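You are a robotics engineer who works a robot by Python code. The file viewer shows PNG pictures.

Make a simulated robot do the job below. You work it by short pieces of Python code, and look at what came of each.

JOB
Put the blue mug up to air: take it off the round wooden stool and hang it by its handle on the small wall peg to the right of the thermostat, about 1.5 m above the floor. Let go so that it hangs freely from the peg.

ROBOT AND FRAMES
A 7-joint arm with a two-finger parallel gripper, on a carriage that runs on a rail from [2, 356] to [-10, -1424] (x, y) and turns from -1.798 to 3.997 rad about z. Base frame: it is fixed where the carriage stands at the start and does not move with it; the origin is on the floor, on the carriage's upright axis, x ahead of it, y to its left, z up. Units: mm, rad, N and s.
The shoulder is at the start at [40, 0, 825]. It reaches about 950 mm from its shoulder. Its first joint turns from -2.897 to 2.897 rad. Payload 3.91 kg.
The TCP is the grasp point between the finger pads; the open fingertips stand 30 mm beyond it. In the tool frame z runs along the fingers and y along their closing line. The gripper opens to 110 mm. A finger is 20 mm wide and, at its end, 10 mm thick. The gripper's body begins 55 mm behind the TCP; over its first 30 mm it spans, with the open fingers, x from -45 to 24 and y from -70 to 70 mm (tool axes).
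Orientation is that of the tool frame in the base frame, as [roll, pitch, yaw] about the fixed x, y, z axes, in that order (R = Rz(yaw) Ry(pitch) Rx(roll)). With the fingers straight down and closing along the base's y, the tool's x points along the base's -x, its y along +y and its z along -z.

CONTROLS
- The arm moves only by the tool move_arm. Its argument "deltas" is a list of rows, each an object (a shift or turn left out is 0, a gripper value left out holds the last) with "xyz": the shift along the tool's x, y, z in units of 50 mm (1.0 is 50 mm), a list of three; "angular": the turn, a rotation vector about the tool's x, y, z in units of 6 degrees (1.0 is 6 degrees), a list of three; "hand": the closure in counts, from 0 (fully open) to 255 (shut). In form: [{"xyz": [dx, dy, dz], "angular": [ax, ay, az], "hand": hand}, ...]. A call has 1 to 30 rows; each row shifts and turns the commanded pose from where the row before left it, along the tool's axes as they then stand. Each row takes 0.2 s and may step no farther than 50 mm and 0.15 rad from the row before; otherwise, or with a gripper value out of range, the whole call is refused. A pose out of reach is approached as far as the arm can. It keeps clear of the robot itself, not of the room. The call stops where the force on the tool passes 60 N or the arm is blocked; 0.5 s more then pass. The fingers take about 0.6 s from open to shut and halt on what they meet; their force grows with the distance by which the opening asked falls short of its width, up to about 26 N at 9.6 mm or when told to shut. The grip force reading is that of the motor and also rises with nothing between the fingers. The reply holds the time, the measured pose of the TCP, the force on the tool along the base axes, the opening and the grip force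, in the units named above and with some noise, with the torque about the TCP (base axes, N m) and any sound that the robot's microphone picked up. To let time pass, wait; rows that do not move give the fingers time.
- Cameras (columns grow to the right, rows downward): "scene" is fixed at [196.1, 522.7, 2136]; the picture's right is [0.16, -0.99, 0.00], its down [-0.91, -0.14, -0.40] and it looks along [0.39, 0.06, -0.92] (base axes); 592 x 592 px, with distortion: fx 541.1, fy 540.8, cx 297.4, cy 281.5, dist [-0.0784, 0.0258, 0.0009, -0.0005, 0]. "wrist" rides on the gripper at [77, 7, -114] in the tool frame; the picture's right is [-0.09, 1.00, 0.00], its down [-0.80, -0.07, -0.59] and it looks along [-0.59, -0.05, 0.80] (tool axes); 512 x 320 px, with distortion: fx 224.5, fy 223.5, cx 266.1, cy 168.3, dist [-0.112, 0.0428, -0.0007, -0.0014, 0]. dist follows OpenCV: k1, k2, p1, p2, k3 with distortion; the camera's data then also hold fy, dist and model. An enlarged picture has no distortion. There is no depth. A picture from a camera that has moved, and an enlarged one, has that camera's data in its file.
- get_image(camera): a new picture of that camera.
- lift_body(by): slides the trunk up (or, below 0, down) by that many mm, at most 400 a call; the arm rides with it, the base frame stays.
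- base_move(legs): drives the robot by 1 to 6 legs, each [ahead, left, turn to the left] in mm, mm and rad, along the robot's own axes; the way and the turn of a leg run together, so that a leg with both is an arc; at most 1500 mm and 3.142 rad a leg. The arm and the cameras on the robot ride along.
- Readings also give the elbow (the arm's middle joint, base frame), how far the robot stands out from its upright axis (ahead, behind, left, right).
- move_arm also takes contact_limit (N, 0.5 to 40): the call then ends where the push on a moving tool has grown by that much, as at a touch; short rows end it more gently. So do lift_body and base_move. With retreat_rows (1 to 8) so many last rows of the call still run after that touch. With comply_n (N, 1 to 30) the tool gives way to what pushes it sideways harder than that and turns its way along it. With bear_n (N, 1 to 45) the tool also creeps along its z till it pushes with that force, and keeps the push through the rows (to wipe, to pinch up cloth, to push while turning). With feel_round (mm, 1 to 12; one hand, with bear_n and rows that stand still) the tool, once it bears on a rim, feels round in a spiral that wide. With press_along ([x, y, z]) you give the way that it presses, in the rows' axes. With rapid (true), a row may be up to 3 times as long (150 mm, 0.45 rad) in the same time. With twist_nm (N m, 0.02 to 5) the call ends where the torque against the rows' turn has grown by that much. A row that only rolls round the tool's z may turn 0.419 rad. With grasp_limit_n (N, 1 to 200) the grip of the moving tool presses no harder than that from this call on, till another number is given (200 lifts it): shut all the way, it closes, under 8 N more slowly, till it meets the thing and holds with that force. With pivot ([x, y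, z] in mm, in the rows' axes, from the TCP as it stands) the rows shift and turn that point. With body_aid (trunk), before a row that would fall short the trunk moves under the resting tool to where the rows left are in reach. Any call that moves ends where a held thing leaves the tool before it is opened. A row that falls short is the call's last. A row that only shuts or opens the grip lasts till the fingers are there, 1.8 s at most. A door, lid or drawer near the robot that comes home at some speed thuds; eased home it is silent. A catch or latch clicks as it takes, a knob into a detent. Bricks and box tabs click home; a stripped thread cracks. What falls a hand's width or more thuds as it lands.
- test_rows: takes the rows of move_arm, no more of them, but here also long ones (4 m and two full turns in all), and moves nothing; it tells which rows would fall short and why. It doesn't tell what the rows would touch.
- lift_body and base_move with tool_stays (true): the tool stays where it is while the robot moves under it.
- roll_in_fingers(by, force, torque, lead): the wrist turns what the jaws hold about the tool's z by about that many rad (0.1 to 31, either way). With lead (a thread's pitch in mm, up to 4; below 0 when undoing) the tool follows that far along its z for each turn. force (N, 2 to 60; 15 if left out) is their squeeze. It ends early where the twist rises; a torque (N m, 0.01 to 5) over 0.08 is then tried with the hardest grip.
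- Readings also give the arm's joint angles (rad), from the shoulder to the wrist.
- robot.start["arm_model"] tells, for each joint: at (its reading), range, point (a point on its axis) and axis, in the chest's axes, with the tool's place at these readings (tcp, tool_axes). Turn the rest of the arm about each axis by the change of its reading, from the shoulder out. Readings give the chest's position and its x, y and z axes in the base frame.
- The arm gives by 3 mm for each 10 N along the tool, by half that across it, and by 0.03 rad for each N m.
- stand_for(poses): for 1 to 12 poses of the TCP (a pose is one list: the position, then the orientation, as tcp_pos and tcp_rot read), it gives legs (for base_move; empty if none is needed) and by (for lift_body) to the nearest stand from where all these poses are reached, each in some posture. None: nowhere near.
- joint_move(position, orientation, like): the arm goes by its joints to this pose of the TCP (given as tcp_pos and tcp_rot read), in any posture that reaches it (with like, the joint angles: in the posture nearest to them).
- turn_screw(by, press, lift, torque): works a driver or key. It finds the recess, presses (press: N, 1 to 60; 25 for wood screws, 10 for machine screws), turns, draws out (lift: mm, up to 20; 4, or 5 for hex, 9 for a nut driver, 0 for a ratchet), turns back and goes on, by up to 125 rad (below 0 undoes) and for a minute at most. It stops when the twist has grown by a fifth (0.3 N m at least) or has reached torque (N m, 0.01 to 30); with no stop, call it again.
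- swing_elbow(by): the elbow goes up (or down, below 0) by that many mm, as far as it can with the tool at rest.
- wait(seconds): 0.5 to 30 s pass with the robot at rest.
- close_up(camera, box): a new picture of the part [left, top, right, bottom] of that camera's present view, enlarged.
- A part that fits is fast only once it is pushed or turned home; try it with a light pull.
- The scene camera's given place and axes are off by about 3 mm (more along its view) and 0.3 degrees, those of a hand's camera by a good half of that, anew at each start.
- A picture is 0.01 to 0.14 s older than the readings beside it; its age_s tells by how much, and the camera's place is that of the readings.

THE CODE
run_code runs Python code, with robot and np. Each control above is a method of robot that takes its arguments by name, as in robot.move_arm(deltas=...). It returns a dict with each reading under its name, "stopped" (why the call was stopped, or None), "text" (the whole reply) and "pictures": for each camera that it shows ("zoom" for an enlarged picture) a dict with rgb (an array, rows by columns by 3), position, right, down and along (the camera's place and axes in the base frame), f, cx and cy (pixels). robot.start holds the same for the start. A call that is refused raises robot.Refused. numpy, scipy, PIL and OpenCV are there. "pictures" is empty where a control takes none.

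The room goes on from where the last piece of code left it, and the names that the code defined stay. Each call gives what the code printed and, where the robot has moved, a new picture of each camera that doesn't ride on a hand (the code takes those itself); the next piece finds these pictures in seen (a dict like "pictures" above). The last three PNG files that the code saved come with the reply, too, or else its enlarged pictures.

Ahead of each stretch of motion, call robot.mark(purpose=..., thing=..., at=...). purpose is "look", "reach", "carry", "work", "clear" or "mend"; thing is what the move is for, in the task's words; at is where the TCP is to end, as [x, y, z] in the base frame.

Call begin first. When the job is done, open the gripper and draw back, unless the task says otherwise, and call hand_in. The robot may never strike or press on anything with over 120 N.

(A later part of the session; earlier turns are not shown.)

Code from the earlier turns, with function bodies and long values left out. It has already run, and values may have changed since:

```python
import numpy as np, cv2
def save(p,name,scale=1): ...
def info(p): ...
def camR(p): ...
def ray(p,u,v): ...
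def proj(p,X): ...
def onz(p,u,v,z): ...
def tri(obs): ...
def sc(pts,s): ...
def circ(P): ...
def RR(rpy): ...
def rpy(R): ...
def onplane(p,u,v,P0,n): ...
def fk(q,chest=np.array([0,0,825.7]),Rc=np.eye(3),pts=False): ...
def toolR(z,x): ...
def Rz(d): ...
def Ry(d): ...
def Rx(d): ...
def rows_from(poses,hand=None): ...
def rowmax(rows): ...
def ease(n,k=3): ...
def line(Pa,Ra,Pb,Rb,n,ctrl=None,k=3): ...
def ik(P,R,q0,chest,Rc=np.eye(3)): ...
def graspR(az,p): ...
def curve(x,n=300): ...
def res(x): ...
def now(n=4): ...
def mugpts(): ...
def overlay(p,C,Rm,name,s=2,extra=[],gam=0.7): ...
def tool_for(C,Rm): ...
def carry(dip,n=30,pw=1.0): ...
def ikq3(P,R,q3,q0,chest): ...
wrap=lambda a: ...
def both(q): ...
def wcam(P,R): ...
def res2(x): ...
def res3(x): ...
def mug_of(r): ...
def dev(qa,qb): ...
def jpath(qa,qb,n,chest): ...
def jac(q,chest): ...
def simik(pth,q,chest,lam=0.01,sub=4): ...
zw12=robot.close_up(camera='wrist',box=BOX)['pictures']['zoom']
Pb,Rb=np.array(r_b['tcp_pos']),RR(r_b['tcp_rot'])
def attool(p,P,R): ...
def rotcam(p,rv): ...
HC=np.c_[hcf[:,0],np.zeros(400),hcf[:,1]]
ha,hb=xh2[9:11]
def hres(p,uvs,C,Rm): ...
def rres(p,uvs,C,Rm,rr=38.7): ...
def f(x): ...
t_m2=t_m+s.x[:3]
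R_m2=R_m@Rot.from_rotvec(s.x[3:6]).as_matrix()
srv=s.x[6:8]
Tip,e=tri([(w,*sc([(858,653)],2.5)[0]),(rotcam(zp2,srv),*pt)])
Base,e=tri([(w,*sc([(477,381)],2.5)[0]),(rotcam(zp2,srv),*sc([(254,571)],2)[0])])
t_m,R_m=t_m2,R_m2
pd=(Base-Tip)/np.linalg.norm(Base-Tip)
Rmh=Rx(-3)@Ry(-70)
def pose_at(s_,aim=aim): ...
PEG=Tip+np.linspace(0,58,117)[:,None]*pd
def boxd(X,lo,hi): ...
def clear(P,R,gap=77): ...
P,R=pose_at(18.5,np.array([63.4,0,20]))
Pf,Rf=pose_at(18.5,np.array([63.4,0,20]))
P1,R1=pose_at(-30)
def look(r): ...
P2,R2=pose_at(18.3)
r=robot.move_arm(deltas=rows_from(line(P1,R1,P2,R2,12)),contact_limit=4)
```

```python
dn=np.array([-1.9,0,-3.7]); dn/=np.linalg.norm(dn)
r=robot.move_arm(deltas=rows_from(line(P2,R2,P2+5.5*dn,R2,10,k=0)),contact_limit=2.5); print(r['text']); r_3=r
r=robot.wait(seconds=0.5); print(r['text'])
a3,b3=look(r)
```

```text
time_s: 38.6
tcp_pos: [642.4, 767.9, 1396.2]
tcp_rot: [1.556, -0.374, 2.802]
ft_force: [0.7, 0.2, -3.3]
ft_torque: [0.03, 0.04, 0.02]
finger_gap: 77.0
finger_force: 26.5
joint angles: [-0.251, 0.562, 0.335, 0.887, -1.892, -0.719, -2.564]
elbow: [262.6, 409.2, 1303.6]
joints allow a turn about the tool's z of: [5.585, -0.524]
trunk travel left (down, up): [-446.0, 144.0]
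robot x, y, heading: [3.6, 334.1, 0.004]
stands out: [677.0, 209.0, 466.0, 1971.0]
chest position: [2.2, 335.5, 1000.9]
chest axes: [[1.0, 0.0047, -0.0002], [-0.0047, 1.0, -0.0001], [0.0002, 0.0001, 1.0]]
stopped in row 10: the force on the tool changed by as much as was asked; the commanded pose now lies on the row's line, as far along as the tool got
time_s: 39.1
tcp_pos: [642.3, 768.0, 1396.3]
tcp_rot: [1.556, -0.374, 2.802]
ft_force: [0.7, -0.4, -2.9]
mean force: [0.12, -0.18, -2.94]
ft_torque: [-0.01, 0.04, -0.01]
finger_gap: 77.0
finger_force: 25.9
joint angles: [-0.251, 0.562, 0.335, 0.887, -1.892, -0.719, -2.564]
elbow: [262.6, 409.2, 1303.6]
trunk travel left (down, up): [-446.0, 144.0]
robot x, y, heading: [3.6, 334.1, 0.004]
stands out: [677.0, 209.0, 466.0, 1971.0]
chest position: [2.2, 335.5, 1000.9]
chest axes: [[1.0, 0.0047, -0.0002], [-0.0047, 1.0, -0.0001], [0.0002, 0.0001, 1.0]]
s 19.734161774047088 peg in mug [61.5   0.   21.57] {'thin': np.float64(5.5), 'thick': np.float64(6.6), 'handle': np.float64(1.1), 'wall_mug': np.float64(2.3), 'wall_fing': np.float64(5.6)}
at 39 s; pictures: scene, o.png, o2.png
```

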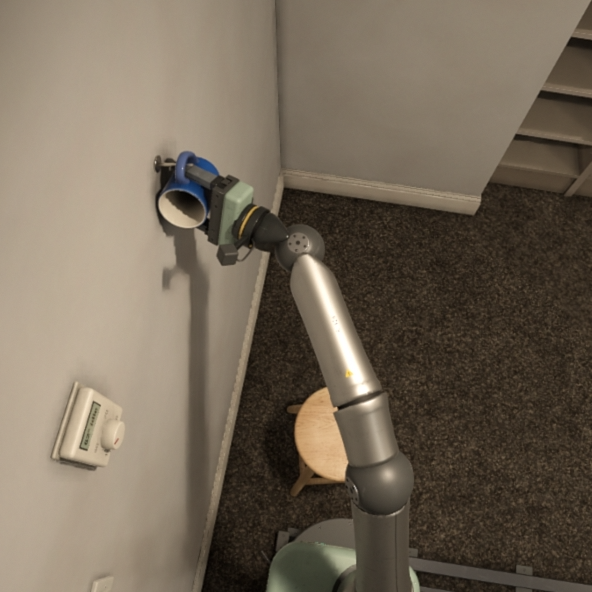

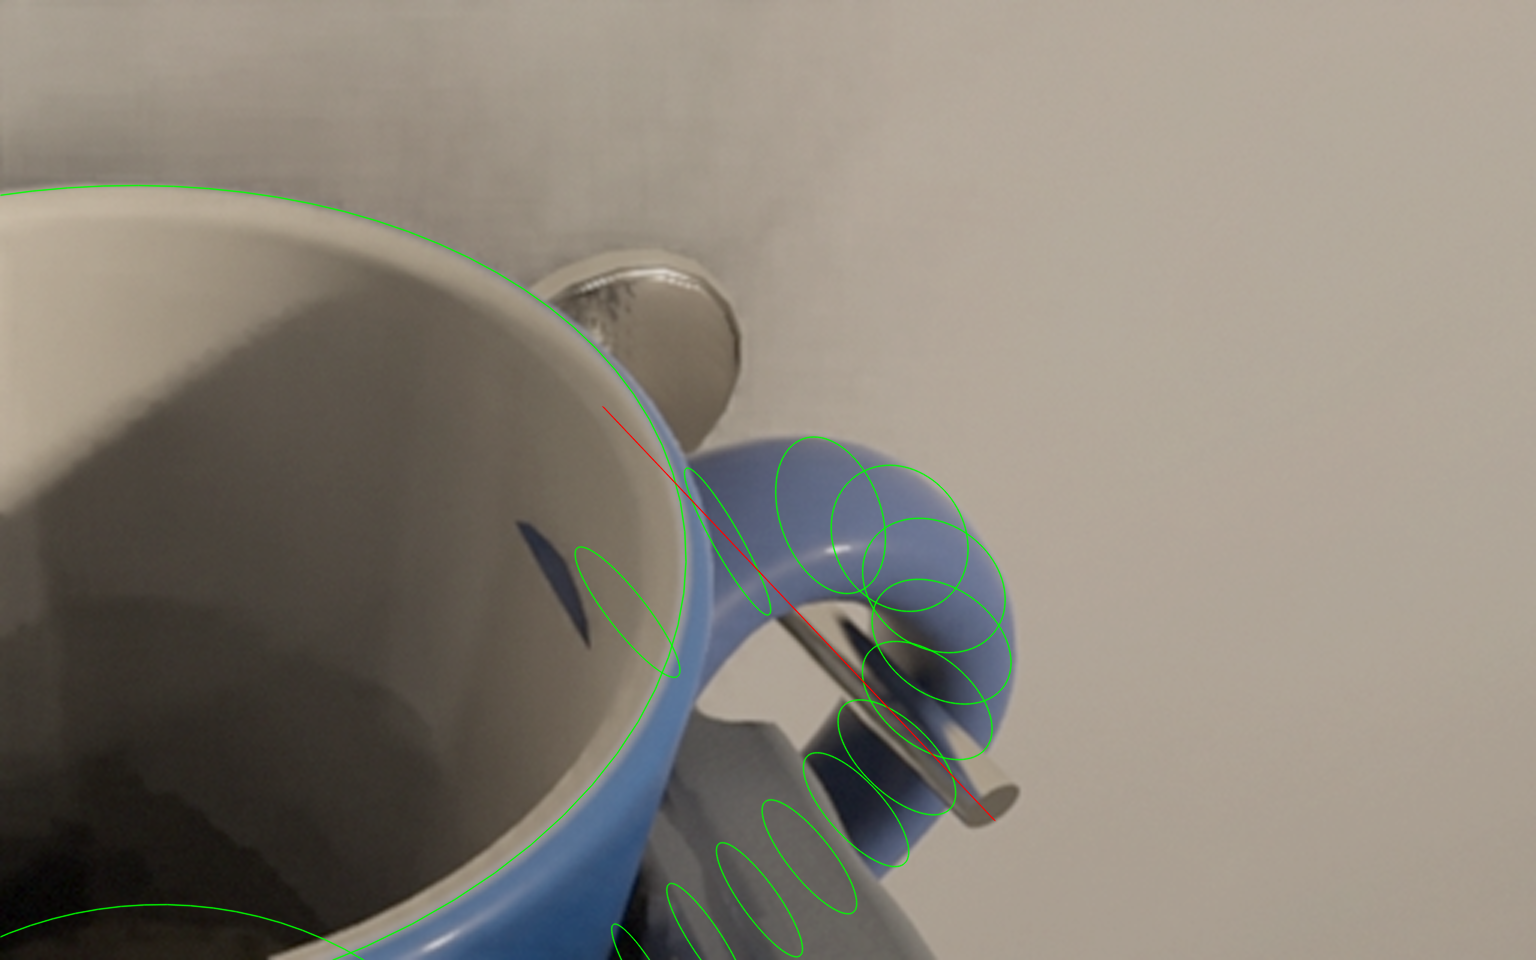

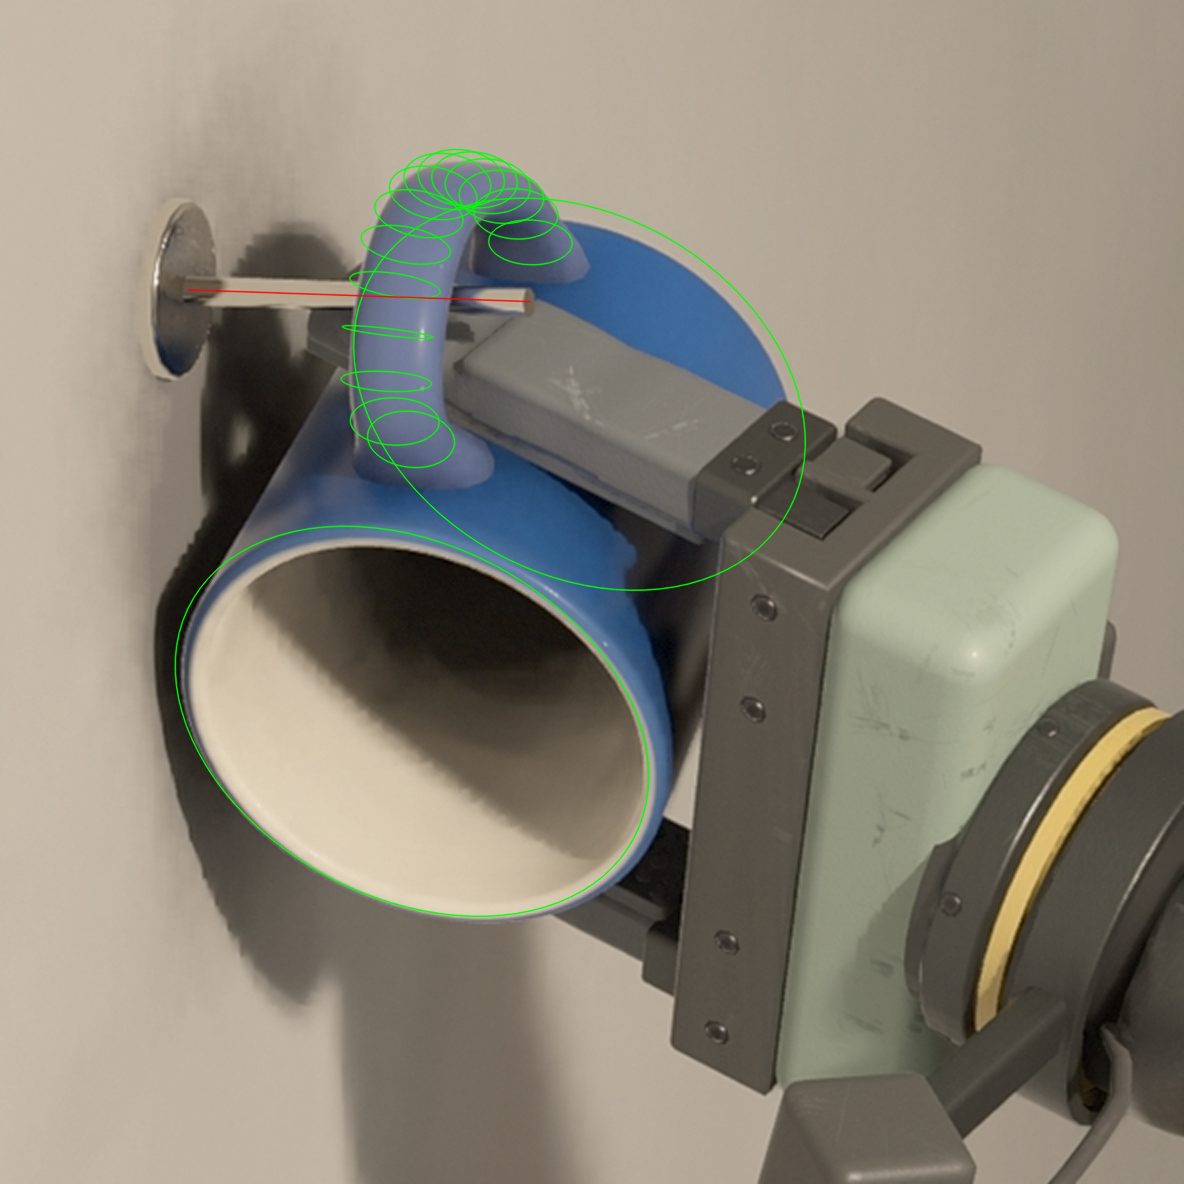

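```python
P3,R3=np.array(r['tcp_pos']),RR(r['tcp_rot'])
r=robot.move_arm(deltas=rows_from([(P3,R3),(P3+[0,0,-0.9],R3)])+[{},{}]); print(r['text'])
Pc=P3-110*R3[:,2]
robot.mark(purpose='clear',thing='blue mug',at=[float(x) for x in Pc])
r=robot.move_arm(deltas=[{'hand':54},{},{}]); print(r['text']); r_4=r
a4,b4=look(r)
```

```text
time_s: 39.7
tcp_pos: [640.3, 767.1, 1395.8]
tcp_rot: [1.554, -0.372, 2.802]
ft_force: [-0.3, -0.2, -1.3]
mean force: [-0.12, -0.06, -1.67]
ft_torque: [0.0, 0.06, 0.0]
finger_gap: 77.0
finger_force: 26.4
joint angles: [-0.25, 0.559, 0.337, 0.894, -1.89, -0.717, -2.569]
elbow: [260.1, 404.7, 1305.6]
joints allow a turn about the tool's z of: [5.585, -0.524]
trunk travel left (down, up): [-446.0, 144.0]
robot x, y, heading: [3.6, 334.1, 0.004]
stands out: [675.0, 209.0, 466.0, 1971.0]
chest position: [2.1, 335.5, 1000.9]
chest axes: [[1.0, 0.0048, -0.0001], [-0.0048, 1.0, -0.0001], [0.0001, 0.0001, 1.0]]
time_s: 41.1
tcp_pos: [640.8, 768.0, 1394.3]
tcp_rot: [1.554, -0.372, 2.802]
ft_force: [-0.5, 0.5, 1.0]
mean force: [-0.16, 0.02, -0.03]
ft_torque: [0.0, 0.03, 0.01]
finger_gap: 87.0
finger_force: 0.0
joint angles: [-0.248, 0.559, 0.339, 0.897, -1.887, -0.716, -2.574]
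elbow: [260.1, 404.7, 1305.6]
joints allow a turn about the tool's z of: [5.585, -0.524]
trunk travel left (down, up): [-446.0, 144.0]
robot x, y, heading: [3.6, 334.1, 0.004]
stands out: [677.0, 209.0, 467.0, 1971.0]
chest position: [2.0, 335.4, 1000.9]
chest axes: [[1.0, 0.0047, 0.0], [-0.0047, 1.0, 0.0], [0.0, 0.0, 1.0]]
s 19.764648304741378 peg in mug [63.91  0.   20.7 ] {'thin': np.float64(6.7), 'thick': np.float64(9.1), 'handle': np.float64(-0.8), 'wall_mug': np.float64(2.3), 'wall_fing': np.float64(5.5)}
at 41 s; pictures: scene, o.png, o2.png
```

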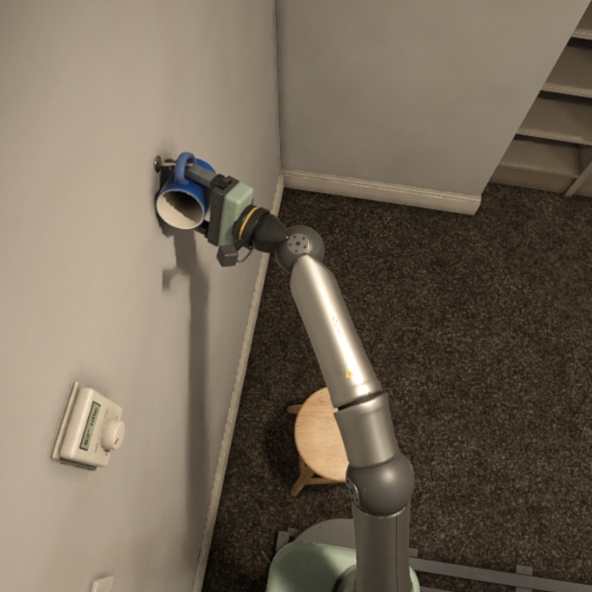

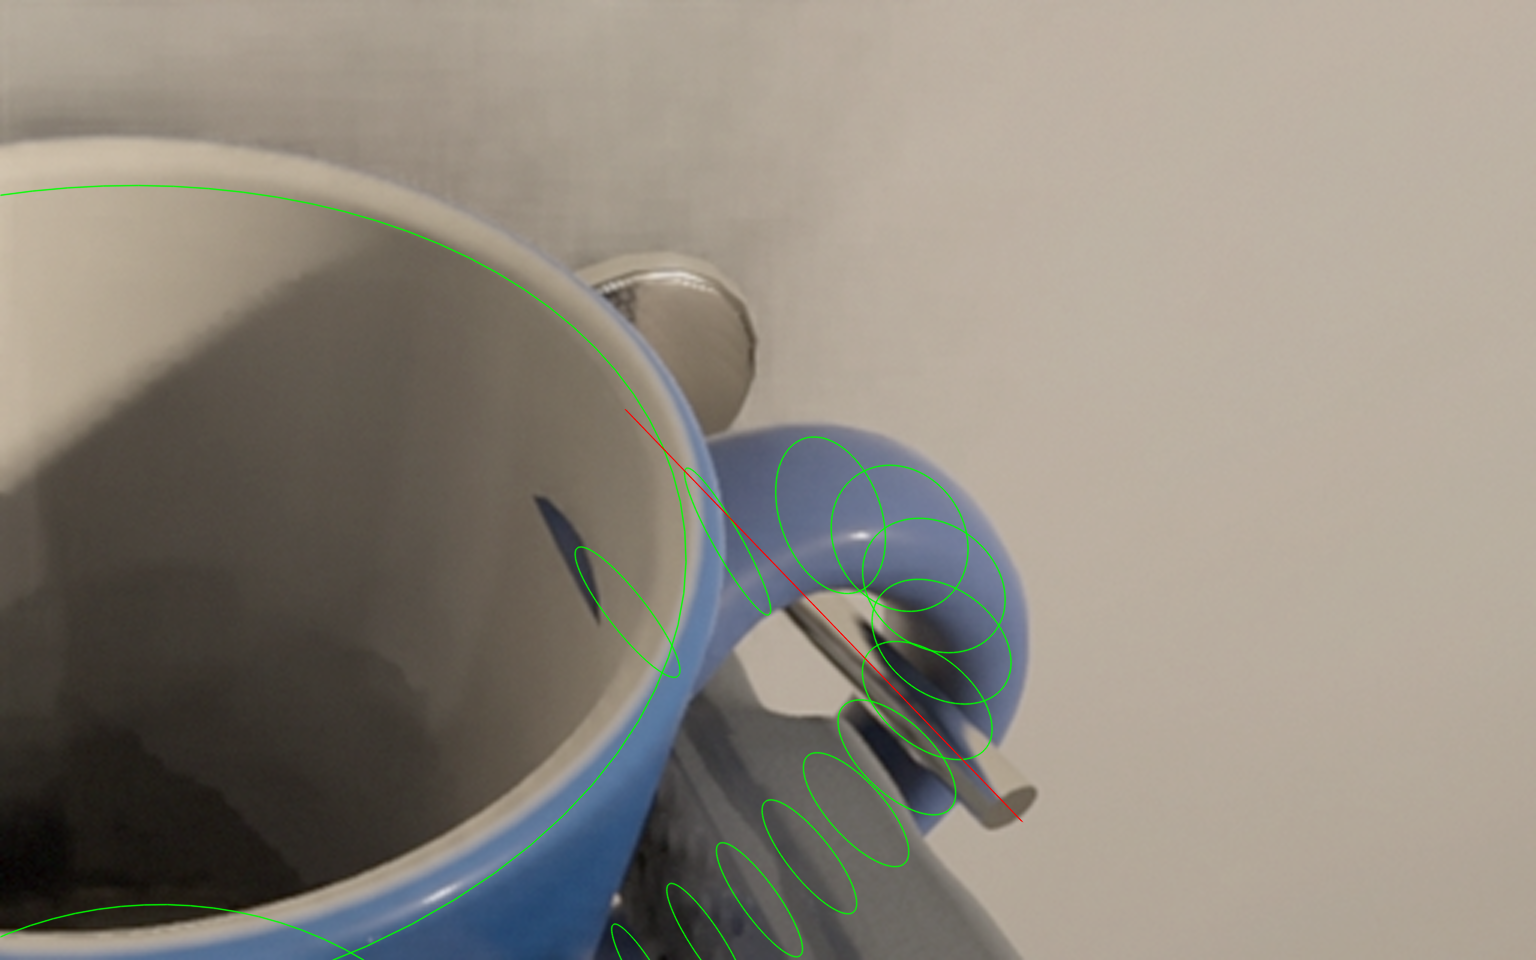

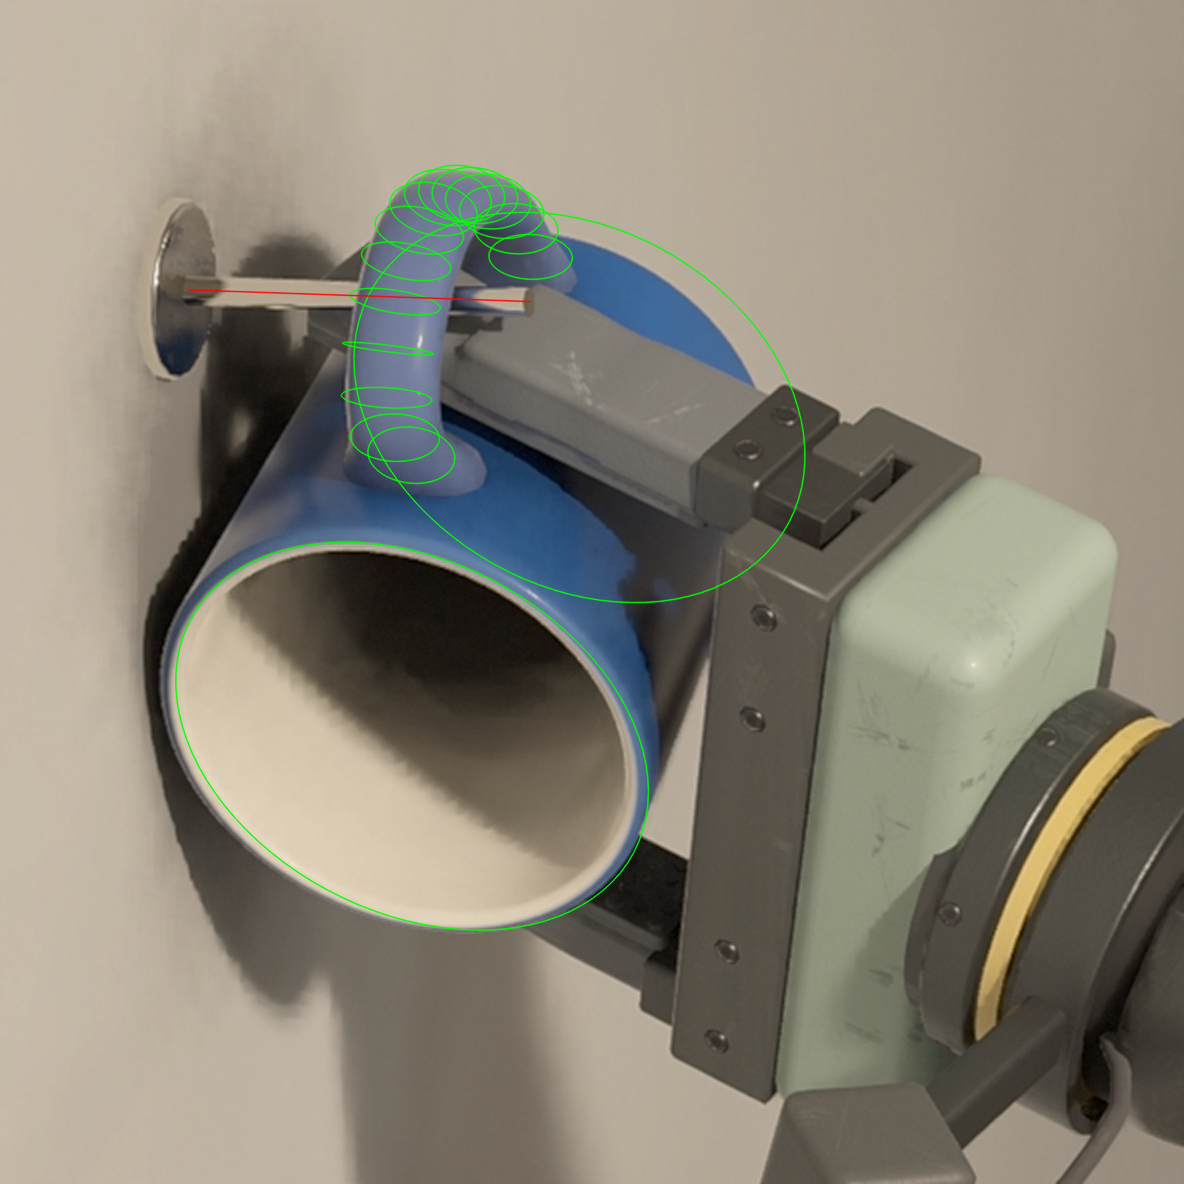

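```python
steps=[2,3,4,5,5,6,6,7,8,10,14,18,20,16,10,6]
rows=[{'xyz':[0,0,-d/50],'hand':54 if sum(steps[:i])<68 else 0} for i,d in enumerate(steps)]
t=robot.test_rows(deltas=rows)['text']; print(t)
P4,R4=np.array(r_4['tcp_pos']),RR(r_4['tcp_rot'])
if 'every row' in t:
    robot.mark(purpose='clear',thing='blue mug',at=[float(x) for x in P4-sum(steps)*R4[:,2]])
    r=robot.move_arm(deltas=rows); print(r['text'])
    save(robot.close_up(camera='scene',box=[140,135,260,255])['pictures']['zoom'],'a.png',1.5)
    save(robot.close_up(camera='wrist',box=[180,10,390,150])['pictures']['zoom'],'b.png',2)
```

```text
every row is in reach
time_s: 44.8
tcp_pos: [593.4, 635.9, 1391.4]
tcp_rot: [1.554, -0.373, 2.801]
ft_force: [0.2, 0.1, 0.4]
ft_torque: [0.02, 0.01, -0.05]
finger_gap: 109.7
finger_force: 0.1
joint angles: [0.059, 0.269, 0.358, 1.34, -1.627, -0.932, -2.81]
elbow: [179.7, 344.0, 1357.3]
joints allow a turn about the tool's z of: [5.76, -0.175]
trunk travel left (down, up): [-446.0, 144.0]
robot x, y, heading: [3.6, 334.1, 0.004]
stands out: [633.0, 209.0, 337.0, 1971.0]
chest position: [2.1, 335.5, 1000.9]
chest axes: [[1.0, 0.0048, -0.0001], [-0.0048, 1.0, -0.0001], [0.0001, 0.0001, 1.0]]
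at 45 s; pictures: scene, a.png, b.png
```

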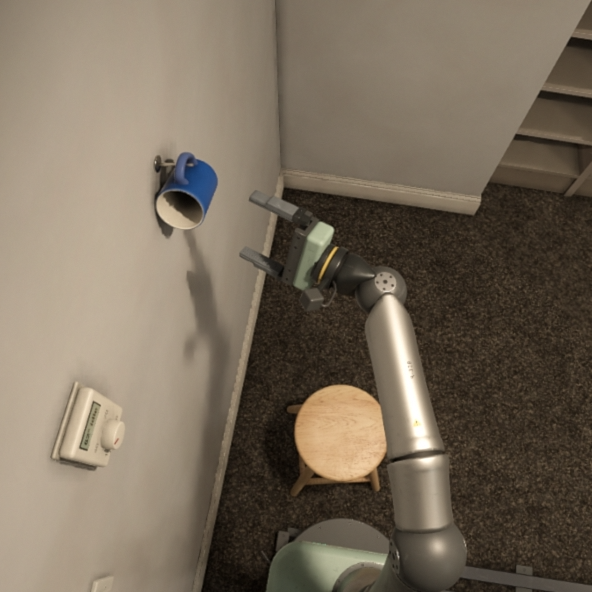

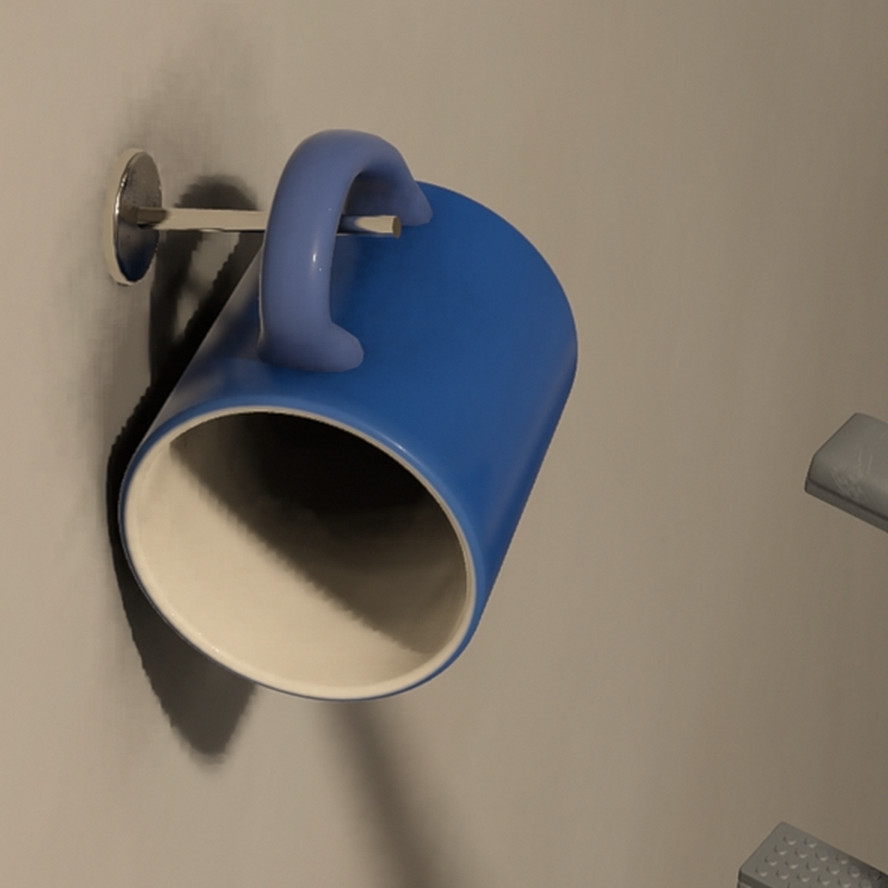

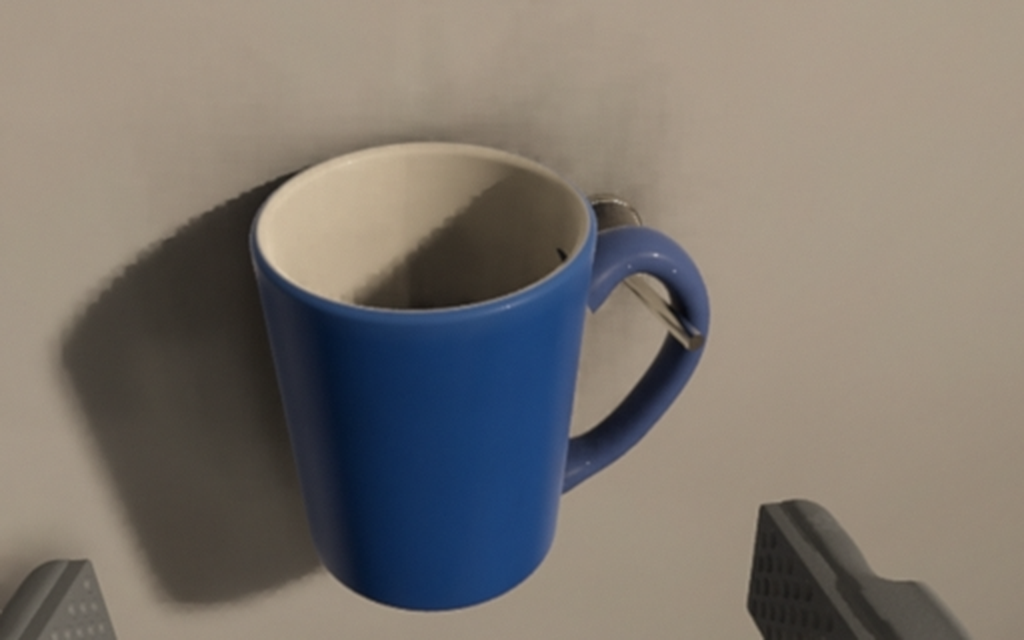

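```python
A=robot.close_up(camera='scene',box=[140,135,260,255])['pictures']['zoom']
r=robot.wait(seconds=2)
B=robot.close_up(camera='scene',box=[140,135,260,255])['pictures']['zoom']; save(B,'a.png',1.5)
for p in (A,B):
    a=np.asarray(p['rgb']).astype(int); m=a[...,2]>a[...,0]+15; print(m.sum(),np.argwhere(m).mean(0))
```

```text
39804 [224.78 272.34]
39818 [224.78 272.29]
at 47 s; pictures: scene, a.png
```

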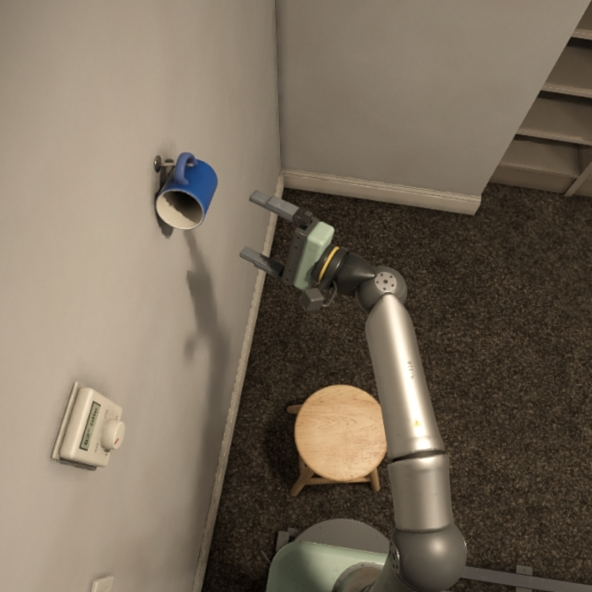

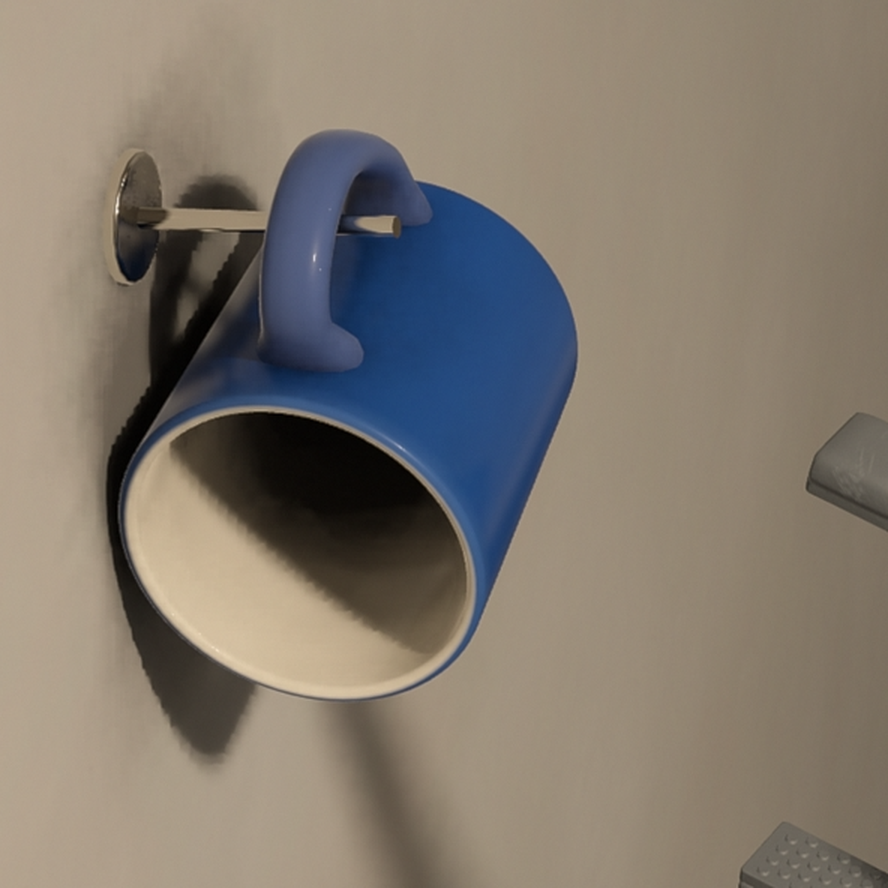

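Request:
hand_in()

```text
Handed in.
```

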